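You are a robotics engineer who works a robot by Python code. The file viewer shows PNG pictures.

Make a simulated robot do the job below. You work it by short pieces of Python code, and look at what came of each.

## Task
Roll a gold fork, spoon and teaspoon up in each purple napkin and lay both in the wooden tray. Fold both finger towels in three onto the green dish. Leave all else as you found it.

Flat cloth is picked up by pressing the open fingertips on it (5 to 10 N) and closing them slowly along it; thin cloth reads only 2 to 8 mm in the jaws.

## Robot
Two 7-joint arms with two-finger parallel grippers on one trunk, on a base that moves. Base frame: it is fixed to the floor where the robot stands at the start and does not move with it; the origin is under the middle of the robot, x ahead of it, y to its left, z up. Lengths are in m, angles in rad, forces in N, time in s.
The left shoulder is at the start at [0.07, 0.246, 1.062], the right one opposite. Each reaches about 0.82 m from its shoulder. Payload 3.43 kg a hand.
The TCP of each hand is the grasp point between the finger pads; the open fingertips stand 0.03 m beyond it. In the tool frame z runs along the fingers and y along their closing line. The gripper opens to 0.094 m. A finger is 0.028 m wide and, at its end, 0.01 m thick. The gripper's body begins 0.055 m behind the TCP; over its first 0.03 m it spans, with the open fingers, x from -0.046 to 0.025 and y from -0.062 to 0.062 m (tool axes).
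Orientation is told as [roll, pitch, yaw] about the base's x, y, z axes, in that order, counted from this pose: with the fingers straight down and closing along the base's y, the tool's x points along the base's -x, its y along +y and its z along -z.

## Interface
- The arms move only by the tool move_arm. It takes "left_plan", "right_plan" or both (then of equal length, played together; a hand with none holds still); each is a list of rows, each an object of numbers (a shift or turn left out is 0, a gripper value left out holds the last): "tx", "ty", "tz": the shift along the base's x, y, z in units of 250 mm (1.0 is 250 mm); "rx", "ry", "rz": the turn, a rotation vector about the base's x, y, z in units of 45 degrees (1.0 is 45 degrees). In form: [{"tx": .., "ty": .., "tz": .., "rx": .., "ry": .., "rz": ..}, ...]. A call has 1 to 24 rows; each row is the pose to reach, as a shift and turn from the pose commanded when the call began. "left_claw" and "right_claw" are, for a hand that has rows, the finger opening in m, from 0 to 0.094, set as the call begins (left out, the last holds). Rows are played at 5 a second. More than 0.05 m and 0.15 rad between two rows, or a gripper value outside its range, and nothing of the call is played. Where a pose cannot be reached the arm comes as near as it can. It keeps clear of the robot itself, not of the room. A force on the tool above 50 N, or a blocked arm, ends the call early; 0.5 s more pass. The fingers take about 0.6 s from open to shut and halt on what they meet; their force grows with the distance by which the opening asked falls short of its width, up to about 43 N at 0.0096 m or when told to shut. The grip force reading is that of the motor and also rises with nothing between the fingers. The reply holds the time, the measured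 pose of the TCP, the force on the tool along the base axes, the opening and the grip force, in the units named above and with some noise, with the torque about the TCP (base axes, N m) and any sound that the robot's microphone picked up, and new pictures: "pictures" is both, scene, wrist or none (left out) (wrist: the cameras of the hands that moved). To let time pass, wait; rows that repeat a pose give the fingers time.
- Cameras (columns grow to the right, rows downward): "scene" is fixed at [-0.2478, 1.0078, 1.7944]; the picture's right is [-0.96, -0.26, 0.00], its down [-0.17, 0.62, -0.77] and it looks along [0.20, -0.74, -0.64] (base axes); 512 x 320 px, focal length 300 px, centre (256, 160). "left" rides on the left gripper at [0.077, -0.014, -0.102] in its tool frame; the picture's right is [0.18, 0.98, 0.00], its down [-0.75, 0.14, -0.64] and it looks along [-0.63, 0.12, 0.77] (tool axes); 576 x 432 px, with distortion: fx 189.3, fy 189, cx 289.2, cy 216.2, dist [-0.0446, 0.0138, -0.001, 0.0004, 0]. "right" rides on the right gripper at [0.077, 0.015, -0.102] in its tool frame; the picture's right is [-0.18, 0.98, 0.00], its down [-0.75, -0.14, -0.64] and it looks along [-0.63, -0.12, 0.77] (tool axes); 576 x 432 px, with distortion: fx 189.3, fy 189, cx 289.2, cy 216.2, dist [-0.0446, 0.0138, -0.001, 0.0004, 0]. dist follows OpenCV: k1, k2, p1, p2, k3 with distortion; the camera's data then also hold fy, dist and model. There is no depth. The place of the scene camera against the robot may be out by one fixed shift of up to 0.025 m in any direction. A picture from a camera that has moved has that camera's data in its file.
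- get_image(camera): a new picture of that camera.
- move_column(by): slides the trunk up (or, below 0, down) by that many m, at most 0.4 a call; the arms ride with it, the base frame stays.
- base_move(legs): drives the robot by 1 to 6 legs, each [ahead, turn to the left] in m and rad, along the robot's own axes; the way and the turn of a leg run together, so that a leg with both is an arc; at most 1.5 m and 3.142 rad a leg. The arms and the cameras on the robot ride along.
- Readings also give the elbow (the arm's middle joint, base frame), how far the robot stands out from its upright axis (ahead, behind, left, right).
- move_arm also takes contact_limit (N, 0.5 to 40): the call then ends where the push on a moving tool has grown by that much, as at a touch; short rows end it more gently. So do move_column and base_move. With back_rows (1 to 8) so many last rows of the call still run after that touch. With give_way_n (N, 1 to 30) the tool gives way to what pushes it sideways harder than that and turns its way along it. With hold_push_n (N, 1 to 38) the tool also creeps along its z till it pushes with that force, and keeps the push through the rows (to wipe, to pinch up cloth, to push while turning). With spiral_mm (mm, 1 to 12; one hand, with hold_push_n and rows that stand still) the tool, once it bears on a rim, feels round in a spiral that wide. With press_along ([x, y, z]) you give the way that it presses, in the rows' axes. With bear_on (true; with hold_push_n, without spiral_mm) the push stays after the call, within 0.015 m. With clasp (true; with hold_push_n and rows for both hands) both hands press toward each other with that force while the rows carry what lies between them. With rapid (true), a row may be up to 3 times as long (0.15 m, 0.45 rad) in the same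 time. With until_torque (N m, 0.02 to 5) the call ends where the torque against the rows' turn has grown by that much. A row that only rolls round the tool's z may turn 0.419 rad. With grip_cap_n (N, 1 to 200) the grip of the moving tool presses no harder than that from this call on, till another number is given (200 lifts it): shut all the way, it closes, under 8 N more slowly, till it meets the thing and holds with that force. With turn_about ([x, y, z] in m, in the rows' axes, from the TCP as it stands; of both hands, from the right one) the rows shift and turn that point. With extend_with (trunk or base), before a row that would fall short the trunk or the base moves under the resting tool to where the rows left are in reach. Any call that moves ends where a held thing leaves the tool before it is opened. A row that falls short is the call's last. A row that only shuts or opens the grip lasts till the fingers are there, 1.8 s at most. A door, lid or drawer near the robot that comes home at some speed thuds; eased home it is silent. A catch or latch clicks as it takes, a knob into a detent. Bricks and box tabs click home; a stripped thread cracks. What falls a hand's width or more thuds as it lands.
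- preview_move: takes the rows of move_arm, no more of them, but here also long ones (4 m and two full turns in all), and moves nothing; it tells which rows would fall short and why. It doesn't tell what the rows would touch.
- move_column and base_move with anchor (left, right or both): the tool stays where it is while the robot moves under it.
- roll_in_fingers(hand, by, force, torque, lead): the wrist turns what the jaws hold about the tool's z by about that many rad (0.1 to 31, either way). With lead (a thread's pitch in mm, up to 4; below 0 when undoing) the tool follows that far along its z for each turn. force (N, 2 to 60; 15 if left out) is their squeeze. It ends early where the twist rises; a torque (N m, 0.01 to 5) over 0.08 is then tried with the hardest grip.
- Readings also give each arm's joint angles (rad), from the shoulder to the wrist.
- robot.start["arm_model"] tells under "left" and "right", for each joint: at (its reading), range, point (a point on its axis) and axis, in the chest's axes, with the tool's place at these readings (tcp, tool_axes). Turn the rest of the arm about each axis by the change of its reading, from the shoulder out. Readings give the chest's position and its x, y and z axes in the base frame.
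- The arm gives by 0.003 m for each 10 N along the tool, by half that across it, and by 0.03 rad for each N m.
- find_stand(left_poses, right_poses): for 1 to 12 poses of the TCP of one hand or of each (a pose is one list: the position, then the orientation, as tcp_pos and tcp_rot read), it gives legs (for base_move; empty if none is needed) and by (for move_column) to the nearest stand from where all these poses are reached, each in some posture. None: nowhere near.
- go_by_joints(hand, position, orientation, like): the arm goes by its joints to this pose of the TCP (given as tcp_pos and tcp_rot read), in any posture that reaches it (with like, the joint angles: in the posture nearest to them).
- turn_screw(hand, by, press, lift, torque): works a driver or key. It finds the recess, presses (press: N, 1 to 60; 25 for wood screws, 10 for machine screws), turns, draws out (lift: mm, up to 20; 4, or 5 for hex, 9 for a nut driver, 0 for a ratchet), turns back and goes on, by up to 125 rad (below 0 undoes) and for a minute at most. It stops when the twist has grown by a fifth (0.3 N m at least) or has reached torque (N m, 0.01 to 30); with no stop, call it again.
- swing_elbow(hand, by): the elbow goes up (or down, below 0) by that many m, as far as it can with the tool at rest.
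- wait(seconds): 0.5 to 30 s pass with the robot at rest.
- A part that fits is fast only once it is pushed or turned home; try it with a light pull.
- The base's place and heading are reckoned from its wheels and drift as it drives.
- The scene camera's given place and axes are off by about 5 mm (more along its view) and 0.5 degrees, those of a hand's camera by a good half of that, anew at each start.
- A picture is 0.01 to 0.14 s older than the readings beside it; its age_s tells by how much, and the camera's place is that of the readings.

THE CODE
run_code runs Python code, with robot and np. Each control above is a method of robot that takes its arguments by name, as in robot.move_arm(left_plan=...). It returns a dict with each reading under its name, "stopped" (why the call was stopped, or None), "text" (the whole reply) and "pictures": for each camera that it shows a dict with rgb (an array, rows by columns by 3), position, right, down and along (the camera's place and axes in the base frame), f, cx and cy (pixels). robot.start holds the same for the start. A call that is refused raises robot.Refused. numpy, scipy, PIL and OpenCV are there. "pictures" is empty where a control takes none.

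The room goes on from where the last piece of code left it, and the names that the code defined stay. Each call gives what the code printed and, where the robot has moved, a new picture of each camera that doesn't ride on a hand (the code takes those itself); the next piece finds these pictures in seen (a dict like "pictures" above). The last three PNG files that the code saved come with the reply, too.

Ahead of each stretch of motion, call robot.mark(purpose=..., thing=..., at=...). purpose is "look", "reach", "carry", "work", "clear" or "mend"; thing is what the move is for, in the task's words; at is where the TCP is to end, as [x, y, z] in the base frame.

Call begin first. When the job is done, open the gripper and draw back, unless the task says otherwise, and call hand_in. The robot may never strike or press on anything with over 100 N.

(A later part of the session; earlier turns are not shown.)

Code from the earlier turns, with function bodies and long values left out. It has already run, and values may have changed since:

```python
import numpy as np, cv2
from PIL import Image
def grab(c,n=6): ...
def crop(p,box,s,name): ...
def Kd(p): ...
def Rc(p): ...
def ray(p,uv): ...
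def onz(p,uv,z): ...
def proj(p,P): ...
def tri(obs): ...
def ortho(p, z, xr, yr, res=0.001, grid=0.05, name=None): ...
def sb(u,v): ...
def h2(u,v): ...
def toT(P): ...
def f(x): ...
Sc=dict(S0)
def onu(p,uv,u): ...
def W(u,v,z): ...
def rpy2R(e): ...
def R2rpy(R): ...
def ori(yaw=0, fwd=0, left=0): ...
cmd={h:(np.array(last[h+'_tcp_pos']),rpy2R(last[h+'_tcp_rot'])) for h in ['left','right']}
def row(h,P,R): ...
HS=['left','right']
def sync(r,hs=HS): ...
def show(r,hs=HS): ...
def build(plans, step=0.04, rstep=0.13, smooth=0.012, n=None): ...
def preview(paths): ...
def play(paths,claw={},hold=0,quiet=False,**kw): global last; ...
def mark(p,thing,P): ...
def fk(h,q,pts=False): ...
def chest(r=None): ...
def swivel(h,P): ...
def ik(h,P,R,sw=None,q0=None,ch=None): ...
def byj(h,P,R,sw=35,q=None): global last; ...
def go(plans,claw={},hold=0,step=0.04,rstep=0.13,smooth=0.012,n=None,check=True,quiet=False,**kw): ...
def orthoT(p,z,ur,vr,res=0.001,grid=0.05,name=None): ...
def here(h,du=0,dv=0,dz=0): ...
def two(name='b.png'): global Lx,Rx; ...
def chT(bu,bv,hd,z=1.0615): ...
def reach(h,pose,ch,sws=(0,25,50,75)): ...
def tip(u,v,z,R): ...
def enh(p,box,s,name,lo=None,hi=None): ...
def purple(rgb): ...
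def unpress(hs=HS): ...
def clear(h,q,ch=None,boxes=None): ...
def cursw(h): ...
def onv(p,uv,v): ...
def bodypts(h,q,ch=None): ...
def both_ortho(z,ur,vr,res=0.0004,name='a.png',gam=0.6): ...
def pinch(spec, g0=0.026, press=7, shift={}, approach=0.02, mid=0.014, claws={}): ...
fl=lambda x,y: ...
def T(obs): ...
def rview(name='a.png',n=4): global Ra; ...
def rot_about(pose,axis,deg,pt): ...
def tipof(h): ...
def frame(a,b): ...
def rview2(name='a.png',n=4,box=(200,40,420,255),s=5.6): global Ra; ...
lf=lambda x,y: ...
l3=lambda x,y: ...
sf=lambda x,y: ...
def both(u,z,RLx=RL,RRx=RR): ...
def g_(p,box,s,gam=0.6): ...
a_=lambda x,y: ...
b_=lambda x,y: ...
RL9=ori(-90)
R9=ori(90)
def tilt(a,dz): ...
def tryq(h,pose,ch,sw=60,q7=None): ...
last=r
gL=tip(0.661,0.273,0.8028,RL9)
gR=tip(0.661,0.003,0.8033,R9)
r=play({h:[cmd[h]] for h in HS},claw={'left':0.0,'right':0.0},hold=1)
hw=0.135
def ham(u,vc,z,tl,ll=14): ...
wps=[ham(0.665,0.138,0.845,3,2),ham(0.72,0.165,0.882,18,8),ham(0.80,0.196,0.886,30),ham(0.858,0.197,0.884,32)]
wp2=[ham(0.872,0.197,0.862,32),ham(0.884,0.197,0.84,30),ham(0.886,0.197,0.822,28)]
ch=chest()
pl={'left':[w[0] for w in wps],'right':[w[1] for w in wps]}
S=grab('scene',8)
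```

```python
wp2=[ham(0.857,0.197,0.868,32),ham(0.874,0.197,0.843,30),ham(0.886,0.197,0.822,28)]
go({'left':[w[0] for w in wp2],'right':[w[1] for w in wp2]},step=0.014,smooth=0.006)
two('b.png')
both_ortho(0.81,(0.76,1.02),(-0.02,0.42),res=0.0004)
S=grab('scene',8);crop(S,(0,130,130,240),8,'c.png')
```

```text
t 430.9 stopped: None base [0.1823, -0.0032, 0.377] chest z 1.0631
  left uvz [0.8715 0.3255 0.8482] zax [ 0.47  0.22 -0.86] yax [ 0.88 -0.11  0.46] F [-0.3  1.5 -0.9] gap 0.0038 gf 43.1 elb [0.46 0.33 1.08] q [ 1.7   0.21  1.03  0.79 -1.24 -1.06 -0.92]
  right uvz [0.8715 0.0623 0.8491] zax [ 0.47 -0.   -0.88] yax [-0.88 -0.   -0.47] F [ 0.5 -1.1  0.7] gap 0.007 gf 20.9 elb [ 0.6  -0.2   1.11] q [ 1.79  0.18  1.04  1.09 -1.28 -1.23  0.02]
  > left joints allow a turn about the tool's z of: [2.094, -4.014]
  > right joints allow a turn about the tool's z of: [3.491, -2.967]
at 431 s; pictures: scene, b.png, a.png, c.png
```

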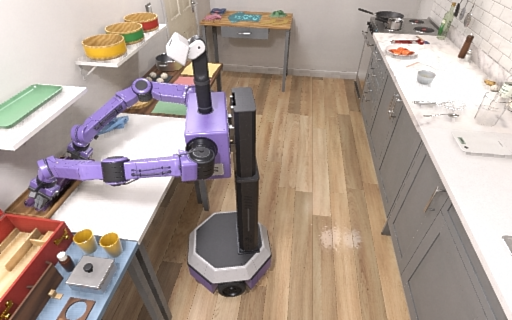

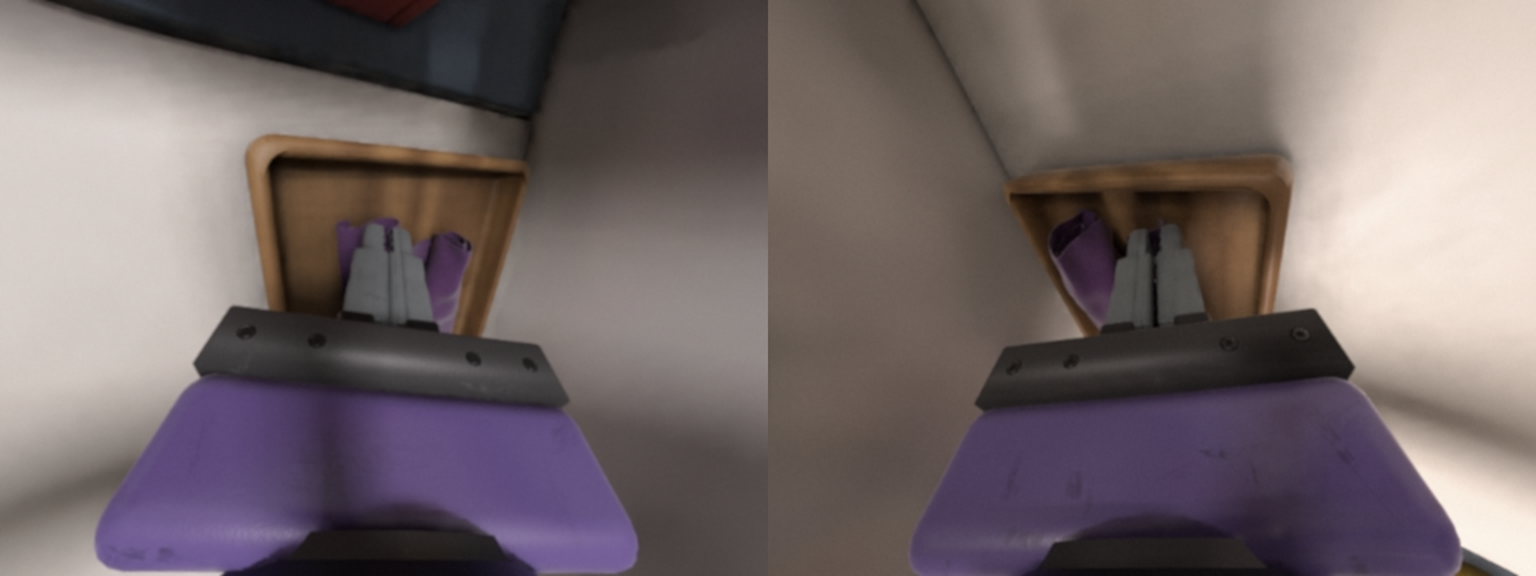

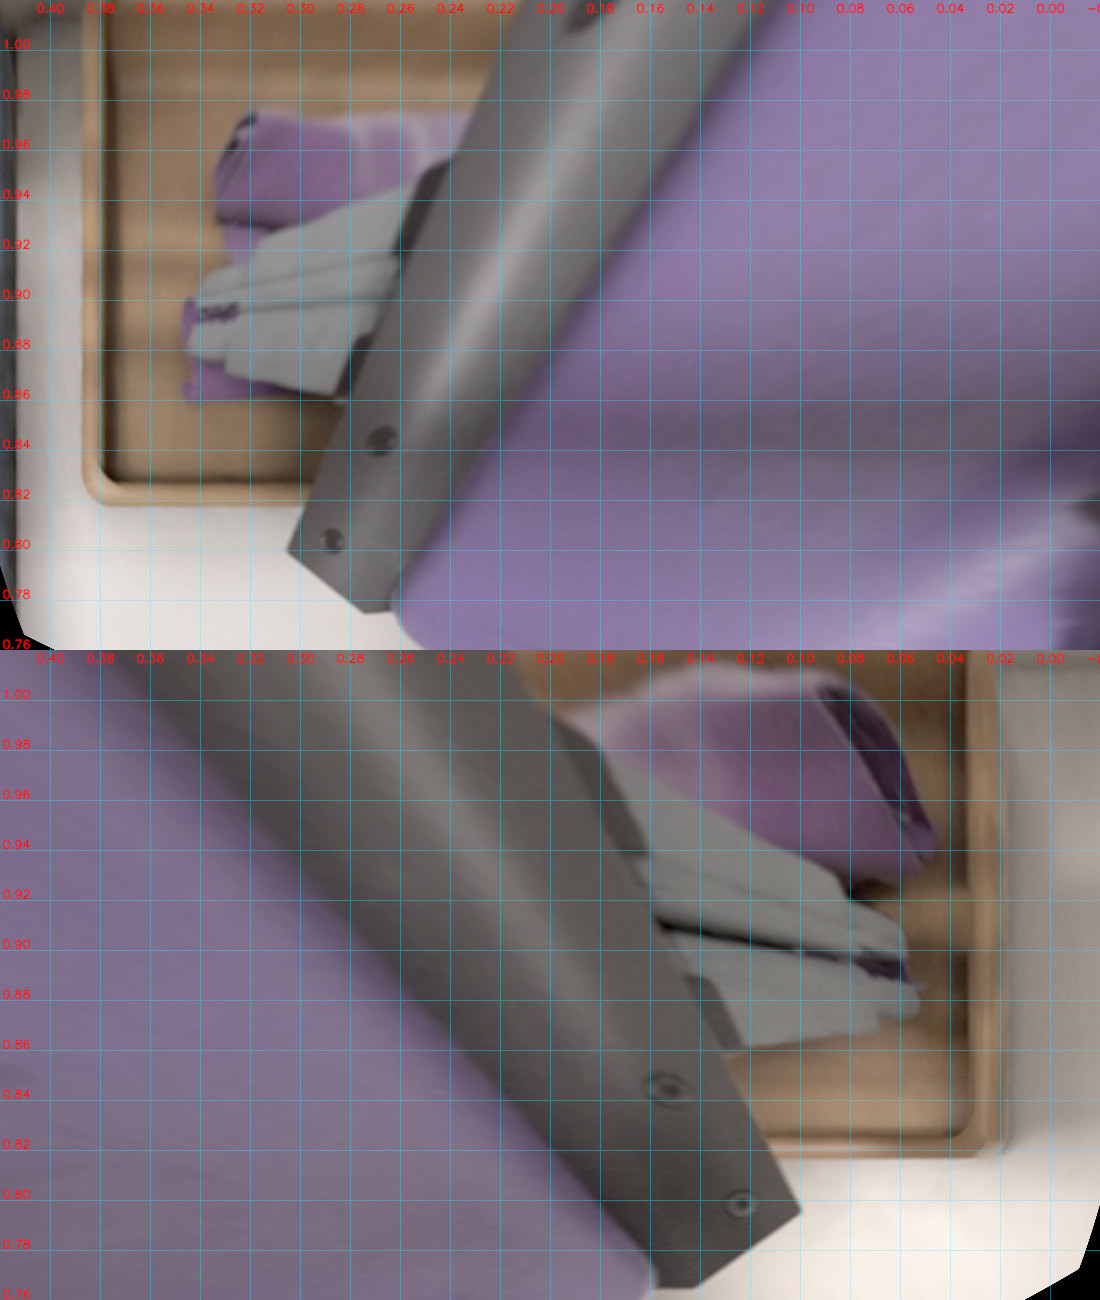

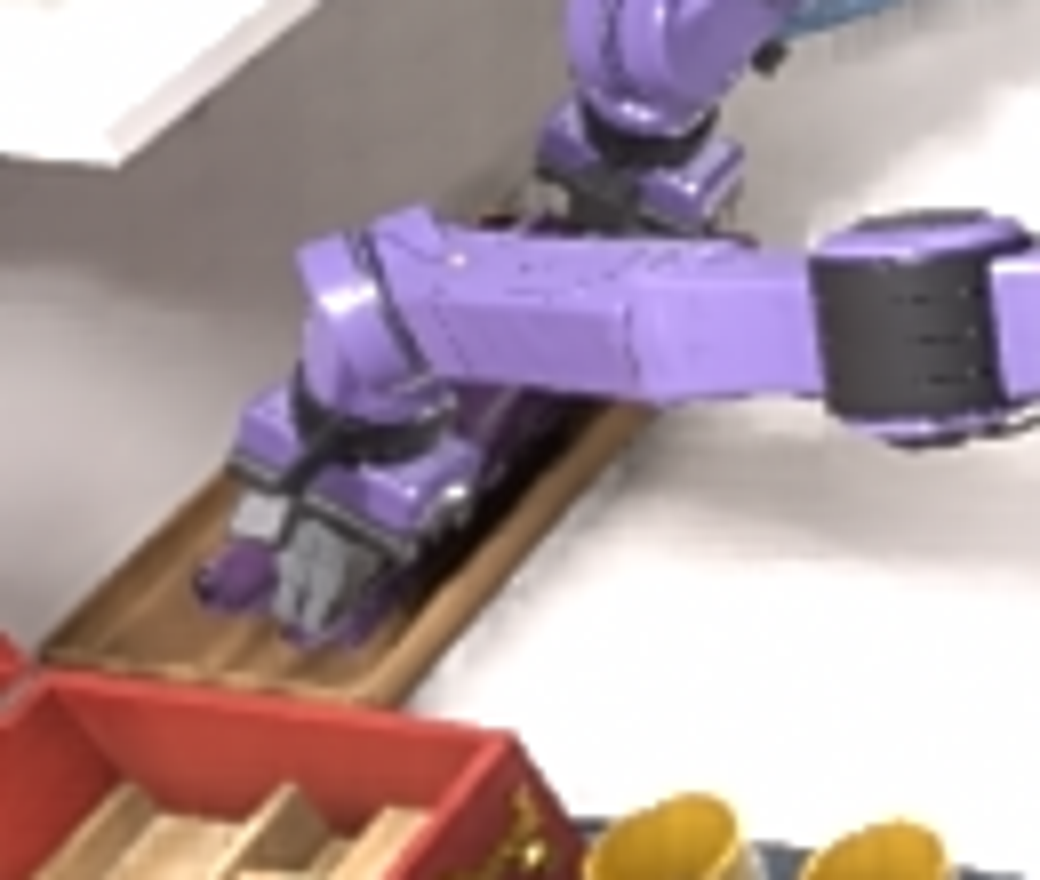

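```python
mark('clear','purple napkin',tip(0.70,0.0,0.93,ori(90,20,0))[0])
play({h:[cmd[h]] for h in HS},claw={'left':0.032,'right':0.032},quiet=True)
up={h:(cmd[h][0]-0.045*cmd[h][1][:,2],cmd[h][1]) for h in HS}
pl={'left':[up['left'],tip(0.80,0.30,0.885,ori(-90,30,14)),tip(0.72,0.27,0.95,ori(-60,32,5))],
    'right':[up['right'],tip(0.80,0.05,0.885,ori(90,30,0)),tip(0.72,0.04,0.95,ori(60,32,0))]}
go(pl,step=0.035)
two('b.png')
both_ortho(0.818,(0.78,1.02),(-0.02,0.42),res=0.0004)
S=grab('scene',8);crop(S,(0,130,130,240),8,'c.png')
```

```text
t 434.1 stopped: None base [0.1824, -0.0032, 0.377] chest z 1.0621
  left uvz [0.7042 0.2677 0.9755] zax [ 0.53  0.07 -0.85] yax [0.74 0.46 0.5 ] F [-0.   0.7 -0.7] gap 0.0318 gf 0.1 elb [0.33 0.44 1.2 ] q [ 2.28  0.7   0.94  1.86 -1.26 -1.14  0.12]
  right uvz [0.7048 0.0399 0.9759] zax [ 0.53  0.   -0.85] yax [-0.74  0.5  -0.46] F [ 0.3 -1.2 -0.1] gap 0.0318 gf 0.1 elb [ 0.54 -0.27  1.25] q [ 2.35  0.36  1.    1.89 -1.12 -1.39  1.02]
  > left joints allow a turn about the tool's z of: [3.142, -4.363]
  > right joints allow a turn about the tool's z of: [2.793, -4.189]
at 434 s; pictures: scene, b.png, a.png, c.png
```

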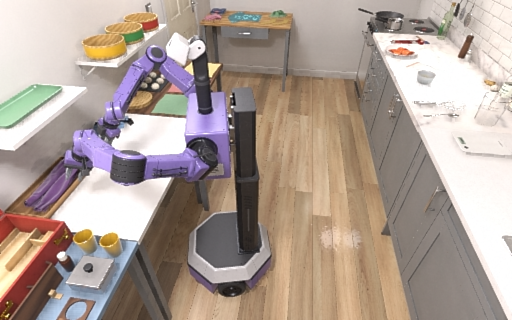

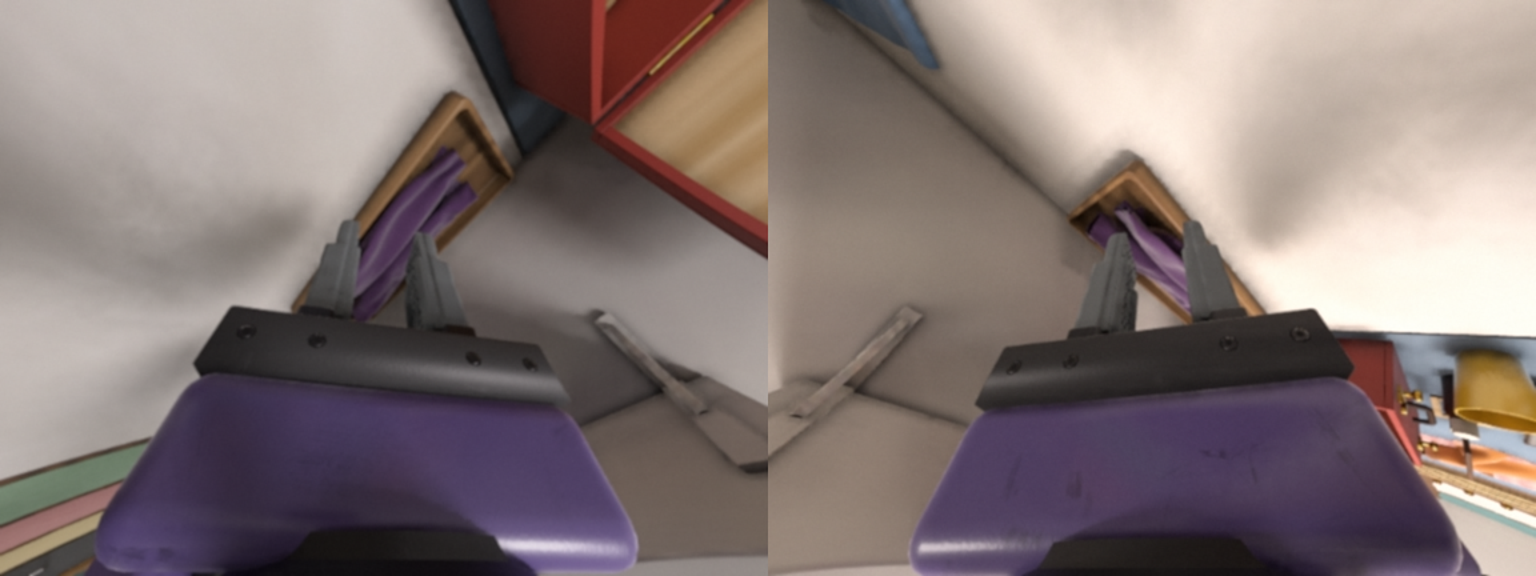

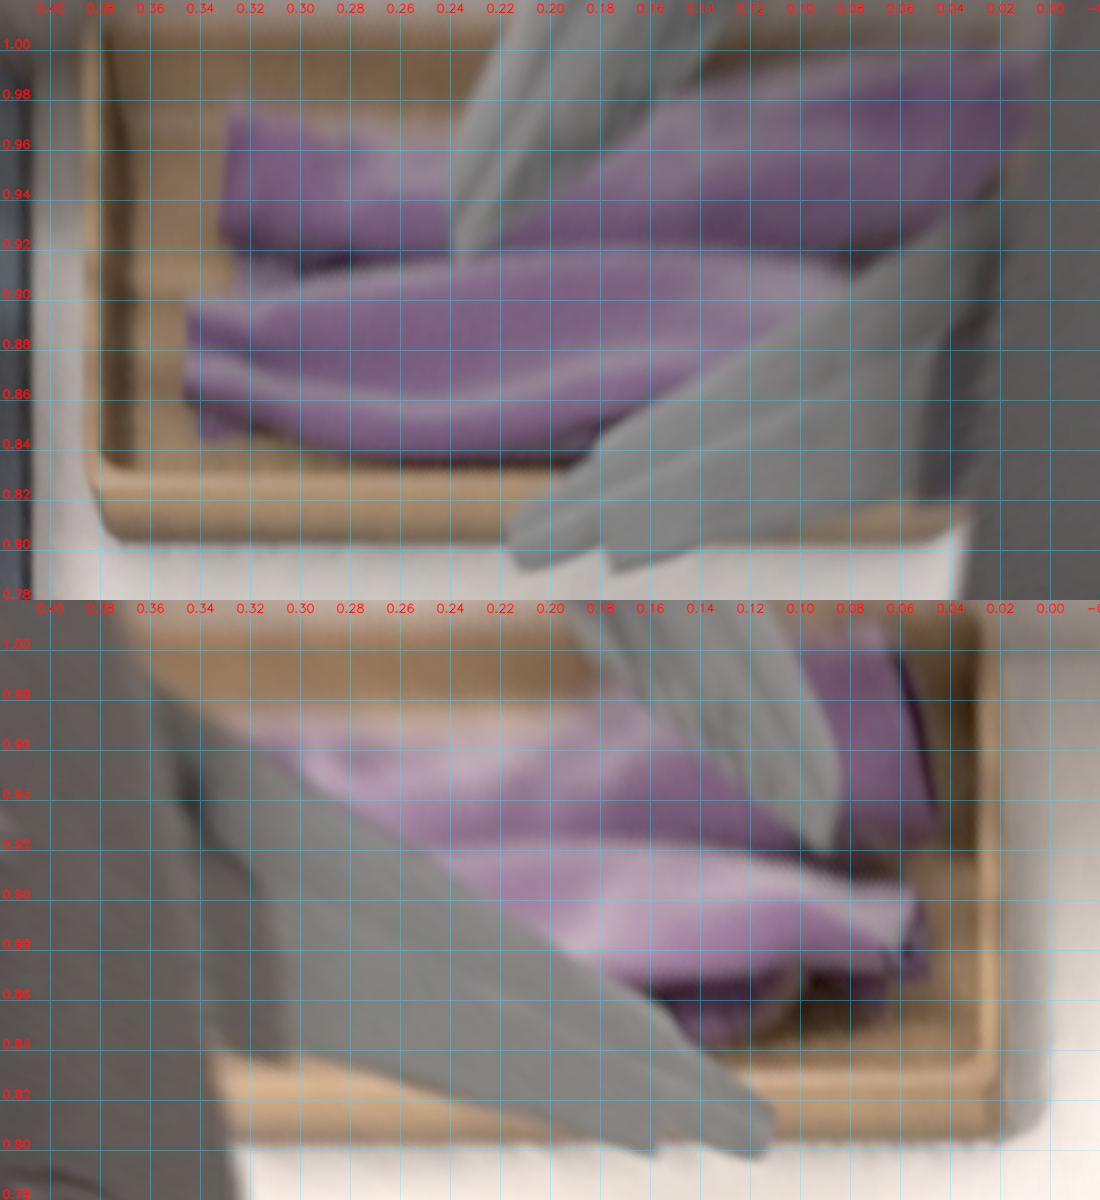

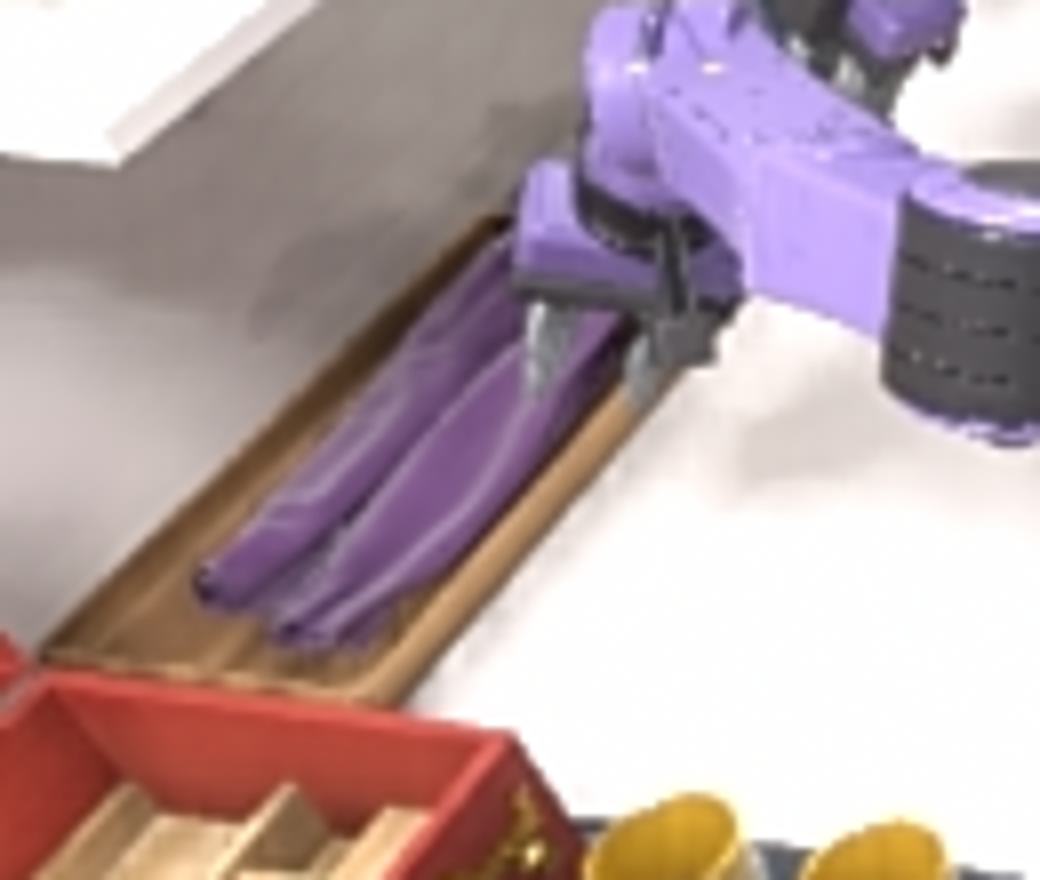

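```python
Rx=grab('right',10);Lx=grab('left',10)
Image.fromarray(g_(Rx,(215,105,375,245),8,0.55)).save('a.png')
Image.fromarray(g_(Lx,(215,60,400,250),6,0.6)).save('b.png')
```

```text
at 434 s; pictures: a.png, b.png
```

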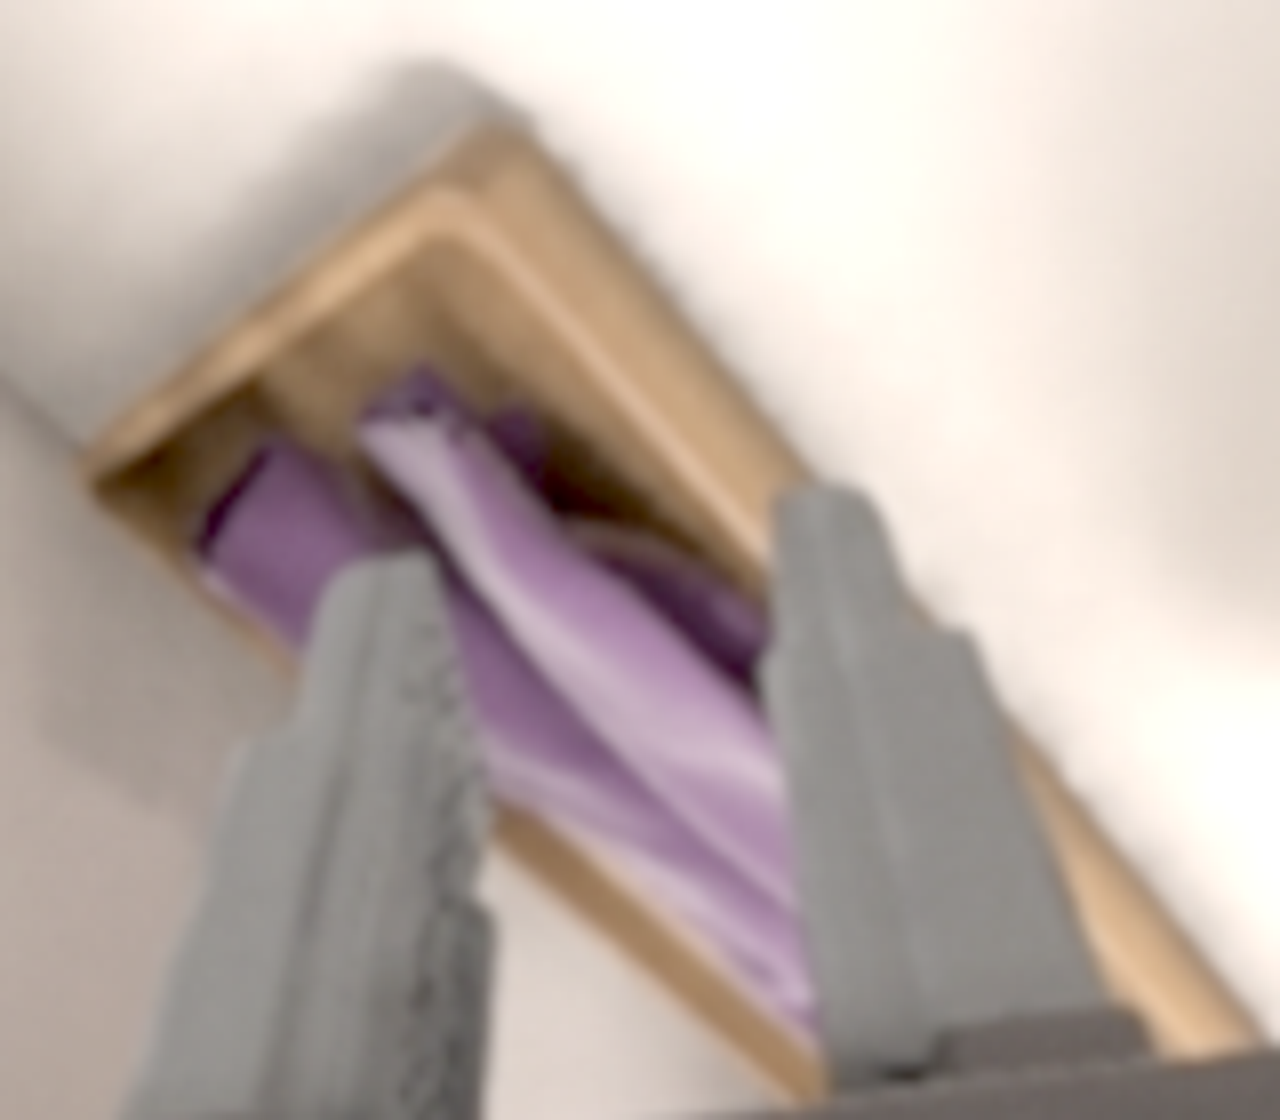

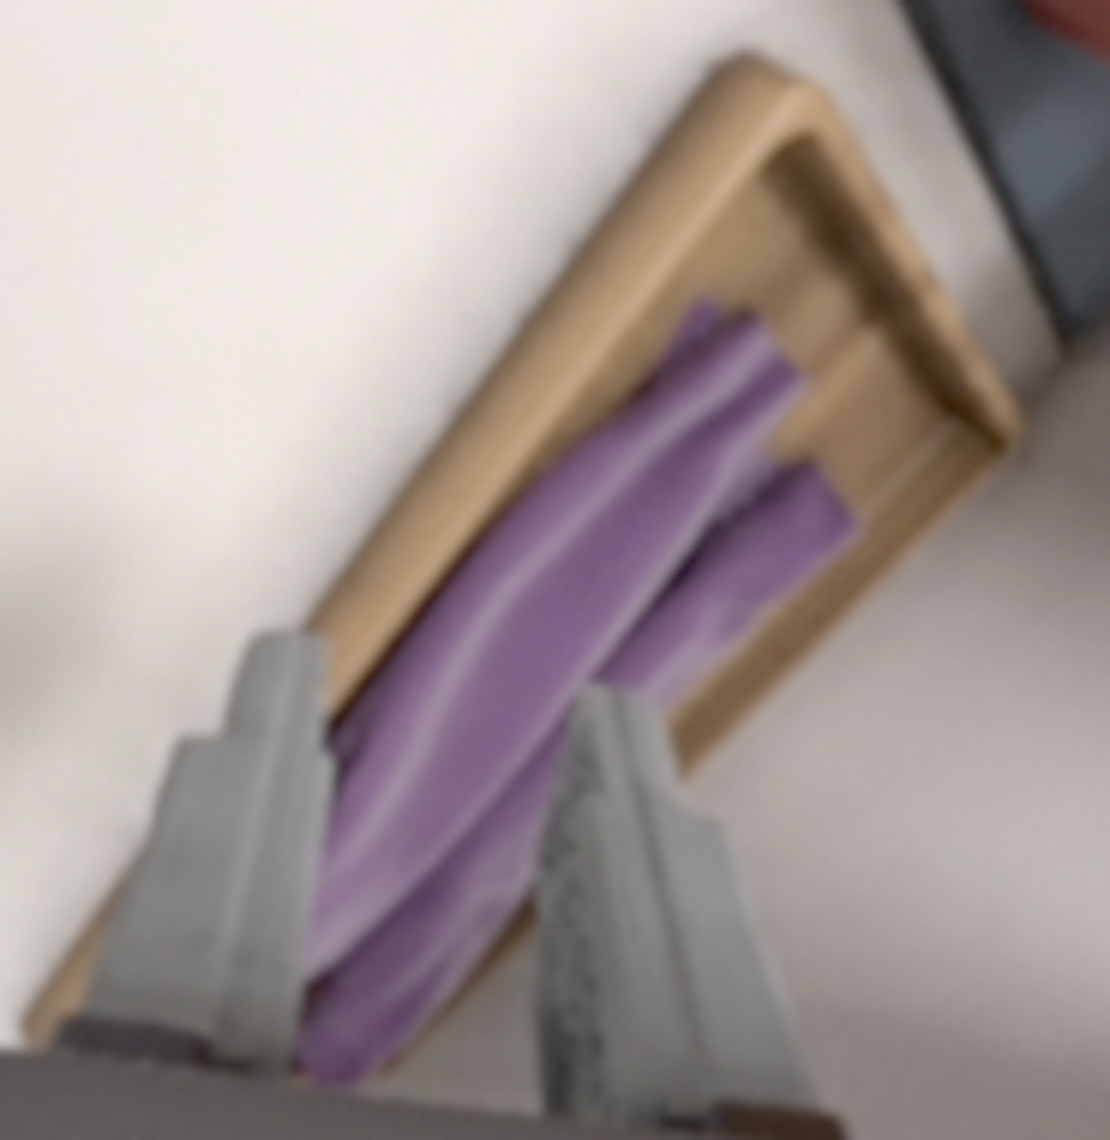

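```python
RLk=ori(-90,8,55)
pl={'left':[tip(0.63,0.33,1.06,ori(-70,22,20)),(W(0.55,0.60,1.24),RLk)],'right':[tip(0.765,0.12,0.91,ori(75,38,0)),tip(0.815,0.175,0.868,ori(90,42,0))]}
ch=chest();print(tryq('right',pl['right'][-1],ch,sw=cursw('right'),q7=0.5));print(tryq('left',pl['left'][-1],ch,sw=cursw('left'),q7=0))
mark('look','purple napkin',pl['right'][-1][0])
go(pl)
Rx=grab('right',10);Lx=grab('left',6)
Image.fromarray(g_(Rx,(170,30,400,250),5,0.6)).save('a.png')
crop(Lx,(0,0,576,300),3,'b.png')
```

```text
r q=[ 1.93 -0.12  0.96  1.18 -1.39 -1.3   0.46] e=0.000 sw=48 elb=[ 0.56 -0.12  1.15] {}
l q=[ 2.95  0.83  0.51  1.53 -1.16 -1.95 -1.08] e=0.000 sw=63 elb=[0.2  0.44 1.26] {}
t 437.1 stopped: None base [0.1824, -0.0032, 0.377] chest z 1.0626
  left uvz [0.5497 0.6008 1.2406] zax [ 0.13  0.81 -0.57] yax [ 0.99 -0.11  0.07] F [-4.   2.8 -0.9] gap 0.0318 gf 0.0 elb [0.22 0.47 1.22] q [ 2.73  0.99  0.86  1.53 -1.23 -2.21 -0.99]
  right uvz [0.7951 0.1749 0.8904] zax [ 0.67 -0.   -0.74] yax [-0.74  0.   -0.67] F [ 0.5 -0.6  0. ] gap 0.0318 gf 0.0 elb [ 0.56 -0.12  1.14] q [ 1.92 -0.12  0.97  1.17 -1.39 -1.31  0.46]
  > left joints allow a turn about the tool's z of: [2.094, -4.014]
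  > right joints allow a turn about the tool's z of: [2.618, -3.316]
at 437 s; pictures: scene, a.png, b.png
```

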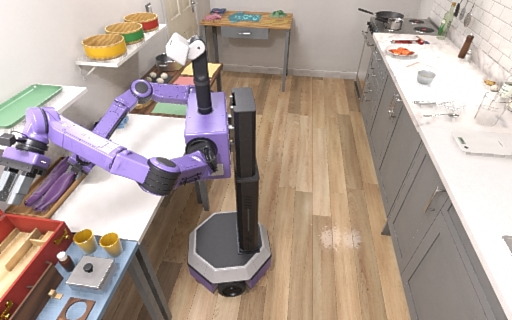

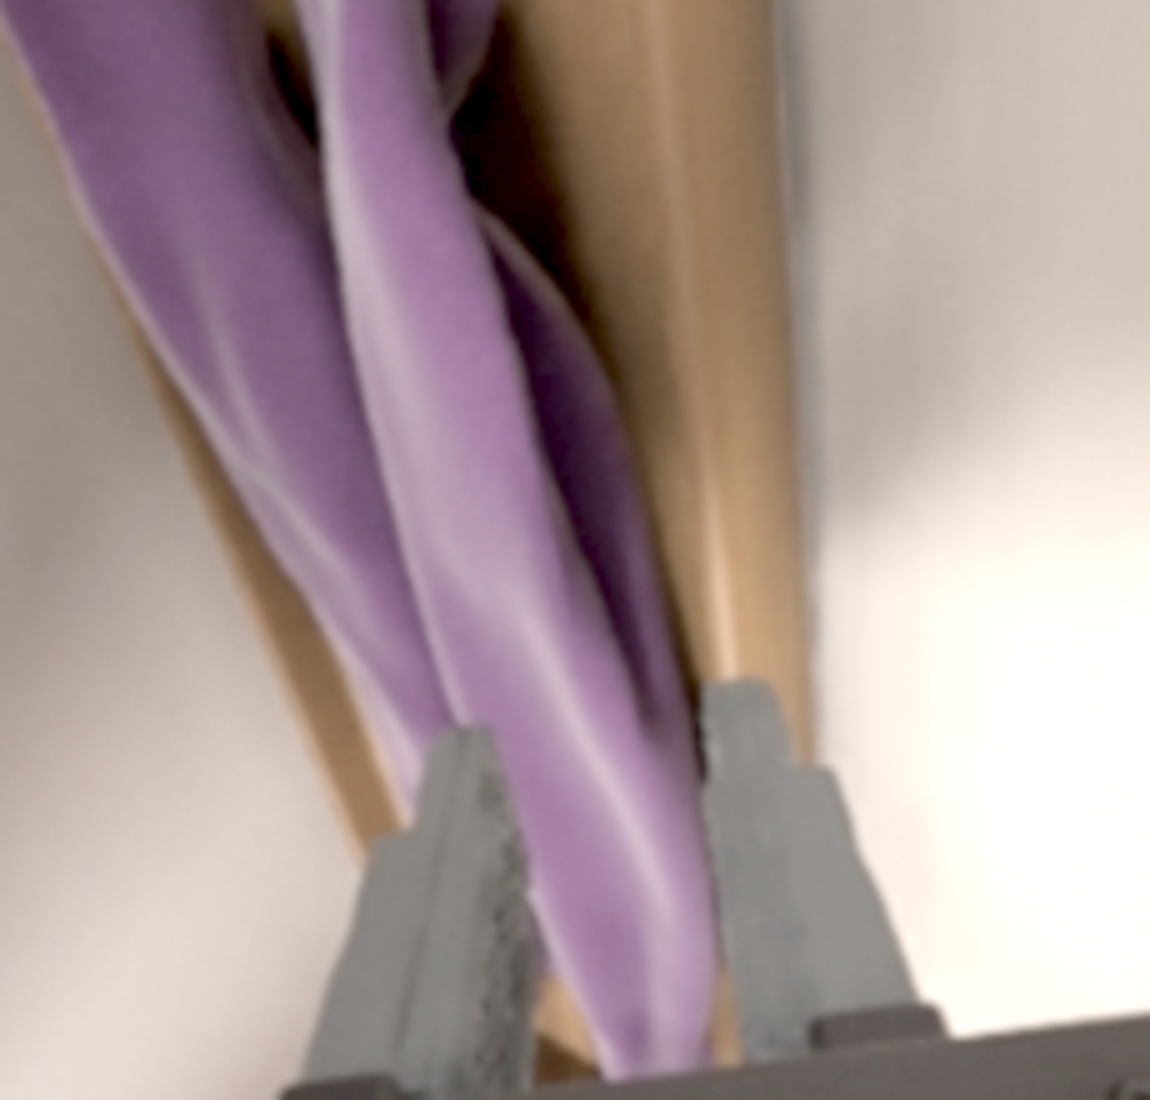

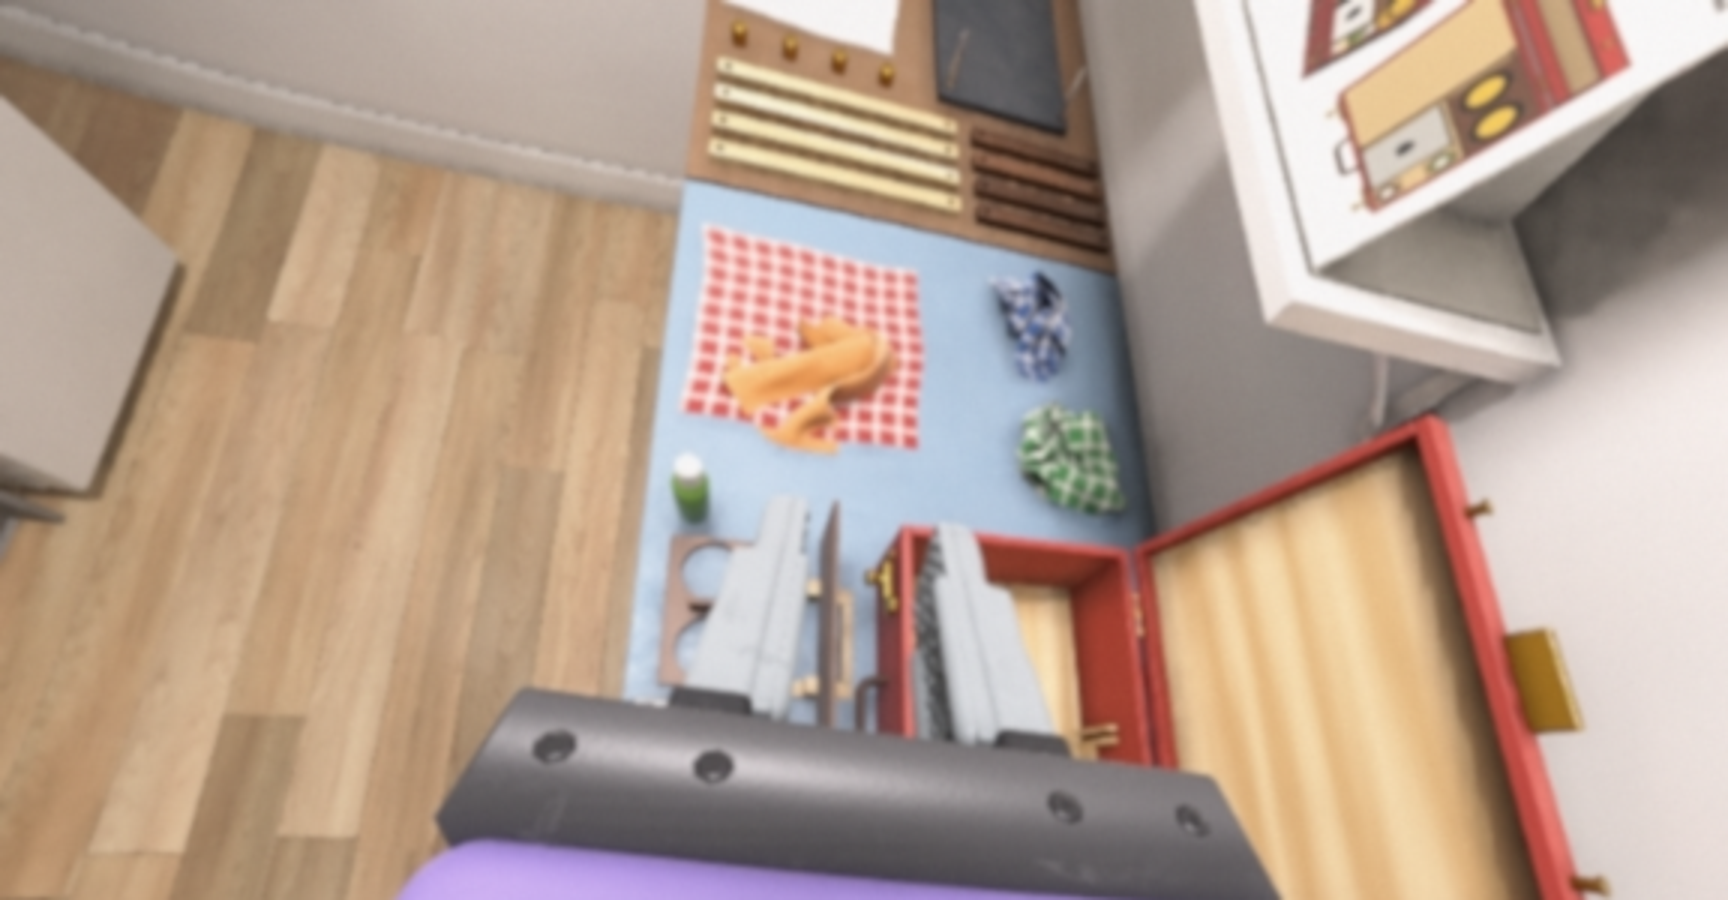

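```python
Rk=ori(0,18,0)
pl={'left':[(W(0.53,0.42,1.22),ori(-70,15,25)),(W(0.56,0.22,1.12),ori(-45,20,0))],
    'right':[tip(0.75,0.0,0.92,ori(60,30,0)),(W(0.86,-0.325,0.96),Rk)]}
ch=chest();print(tryq('right',pl['right'][-1],ch,sw=cursw('right'),q7=0.5))
mark('look','finger towels',pl['right'][-1][0])
go(pl,claw={'right':0.094})
Rx=grab('right',10)
Image.fromarray(g_(Rx,(100,0,480,260),4,0.7)).save('a.png')
Image.fromarray(orthoT(Rx,0.81,(0.76,1.04),(-0.50,-0.12),res=0.0003,grid=0.02)).save('b.png')
```

```text
r q=[ 2.62  0.84  0.24  1.5  -0.71 -1.15  0.74] e=0.000 sw=49 elb=[ 0.49 -0.42  1.22] {}
t 440.9 stopped: stopped in row 15 (right hand): the arm was blocked (hand on something outside); the commanded pose is now the measured one base [0.1824, -0.0032, 0.377] chest z 1.0628
  left uvz [0.5582 0.2311 1.1246] zax [ 0.33  0.02 -0.94] yax [0.69 0.68 0.25] F [-0.2  1.1 -0.4] gap 0.0318 gf 0.1 elb [0.25 0.45 1.24] q [ 2.62  0.84  1.17  2.   -0.51 -1.78  0.54]
  right uvz [ 0.8527 -0.3049  0.9594] zax [ 0.31 -0.   -0.95] yax [-0.06  1.   -0.02] F [ 0.3 -1.1  0.3] gap 0.0941 gf 0.2 elb [ 0.49 -0.46  1.16] q [ 2.4   1.08  0.7   1.55 -0.98 -1.43  0.94]
  > left joints allow a turn about the tool's z of: [4.363, -2.618]
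  > right joints allow a turn about the tool's z of: [3.316, -4.014]
  > the right wrist leant on something, up to 18 N
  > stops so far: 1
  > stopped in row 15 (right hand): the arm was blocked (hand on something outside); the commanded pose is now the measured one
at 441 s; pictures: scene, a.png, b.png
```

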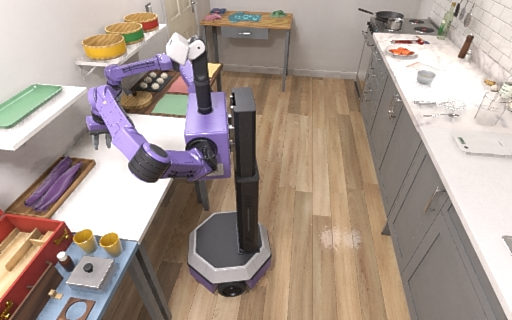

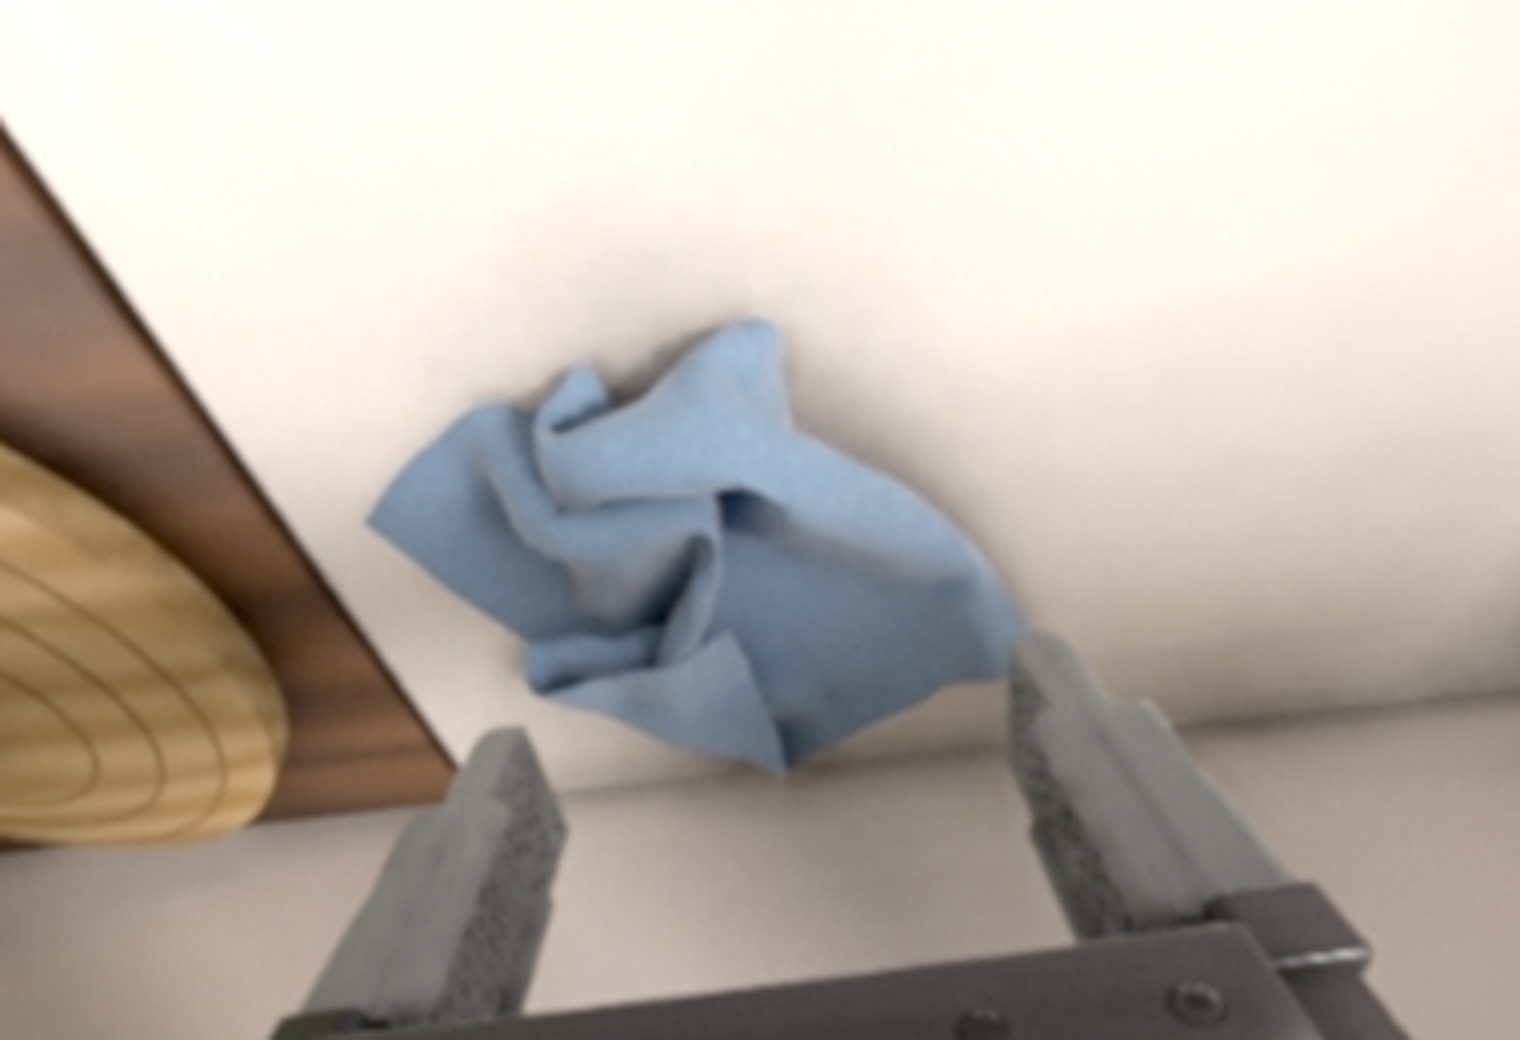

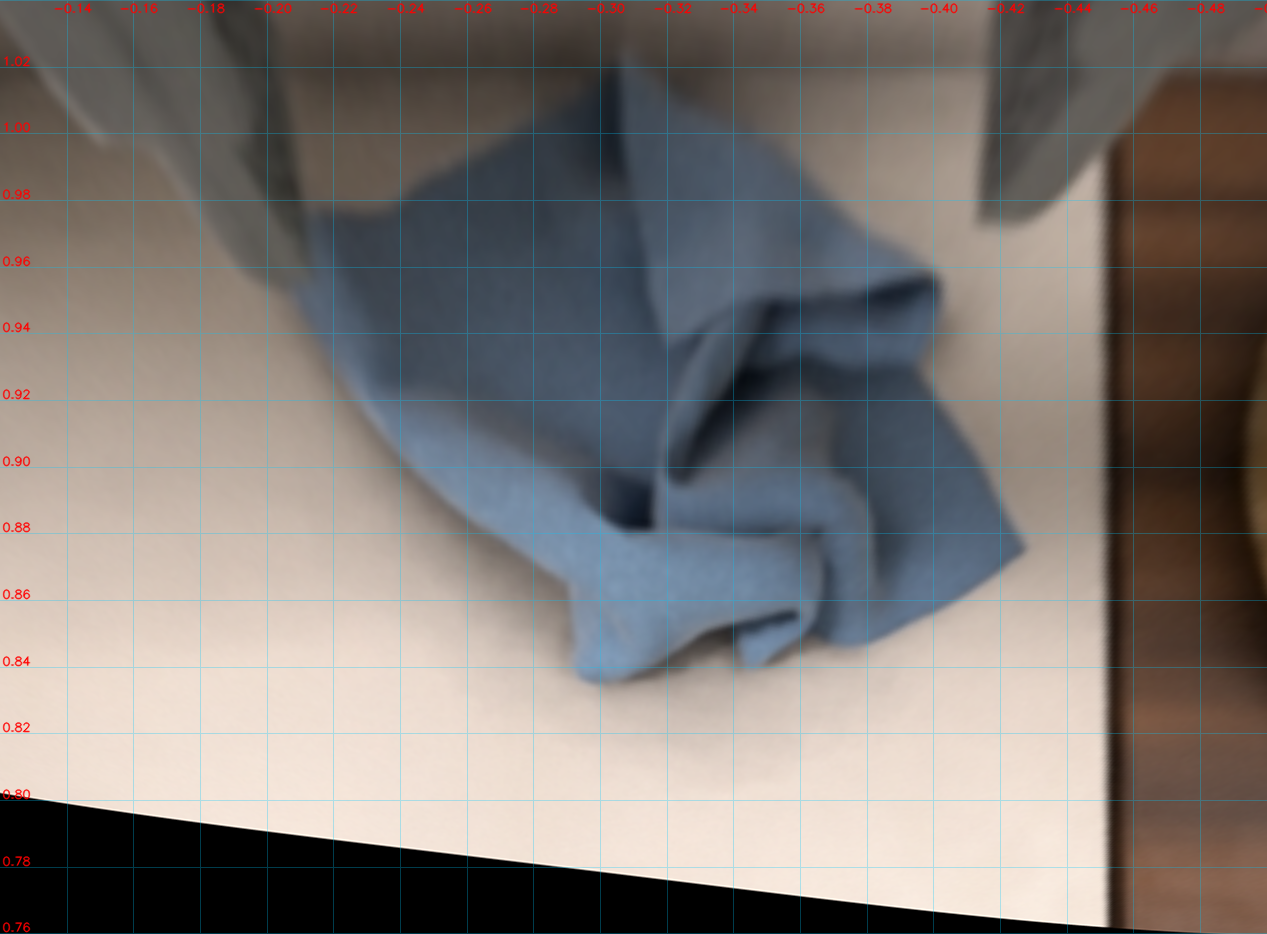

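```python
S=grab('scene',10);S2=dict(Sc);S2['rgb']=S['rgb']
crop(S,(50,0,220,130),8,'a.png')
Lx=grab('left',4);crop(Lx,(0,0,576,300),2,'b.png')
q=np.array(last['right_joint angles'])
for p,rr,n in bodypts('right',q):
    if n in('wrist','elbow','wr2','cam'): print(n,toT(p).round(3),proj(S2,p))
```

```text
elbow [ 0.494 -0.456  1.161] [178.7394  60.4234]
wrist [ 0.793 -0.305  1.14 ] [112.7542  72.5297]
wr2 [ 0.809 -0.305  1.092] [112.7134  81.0566]
cam [ 0.738 -0.311  1.037] [128.9908  91.2267]
at 441 s; pictures: a.png, b.png
```

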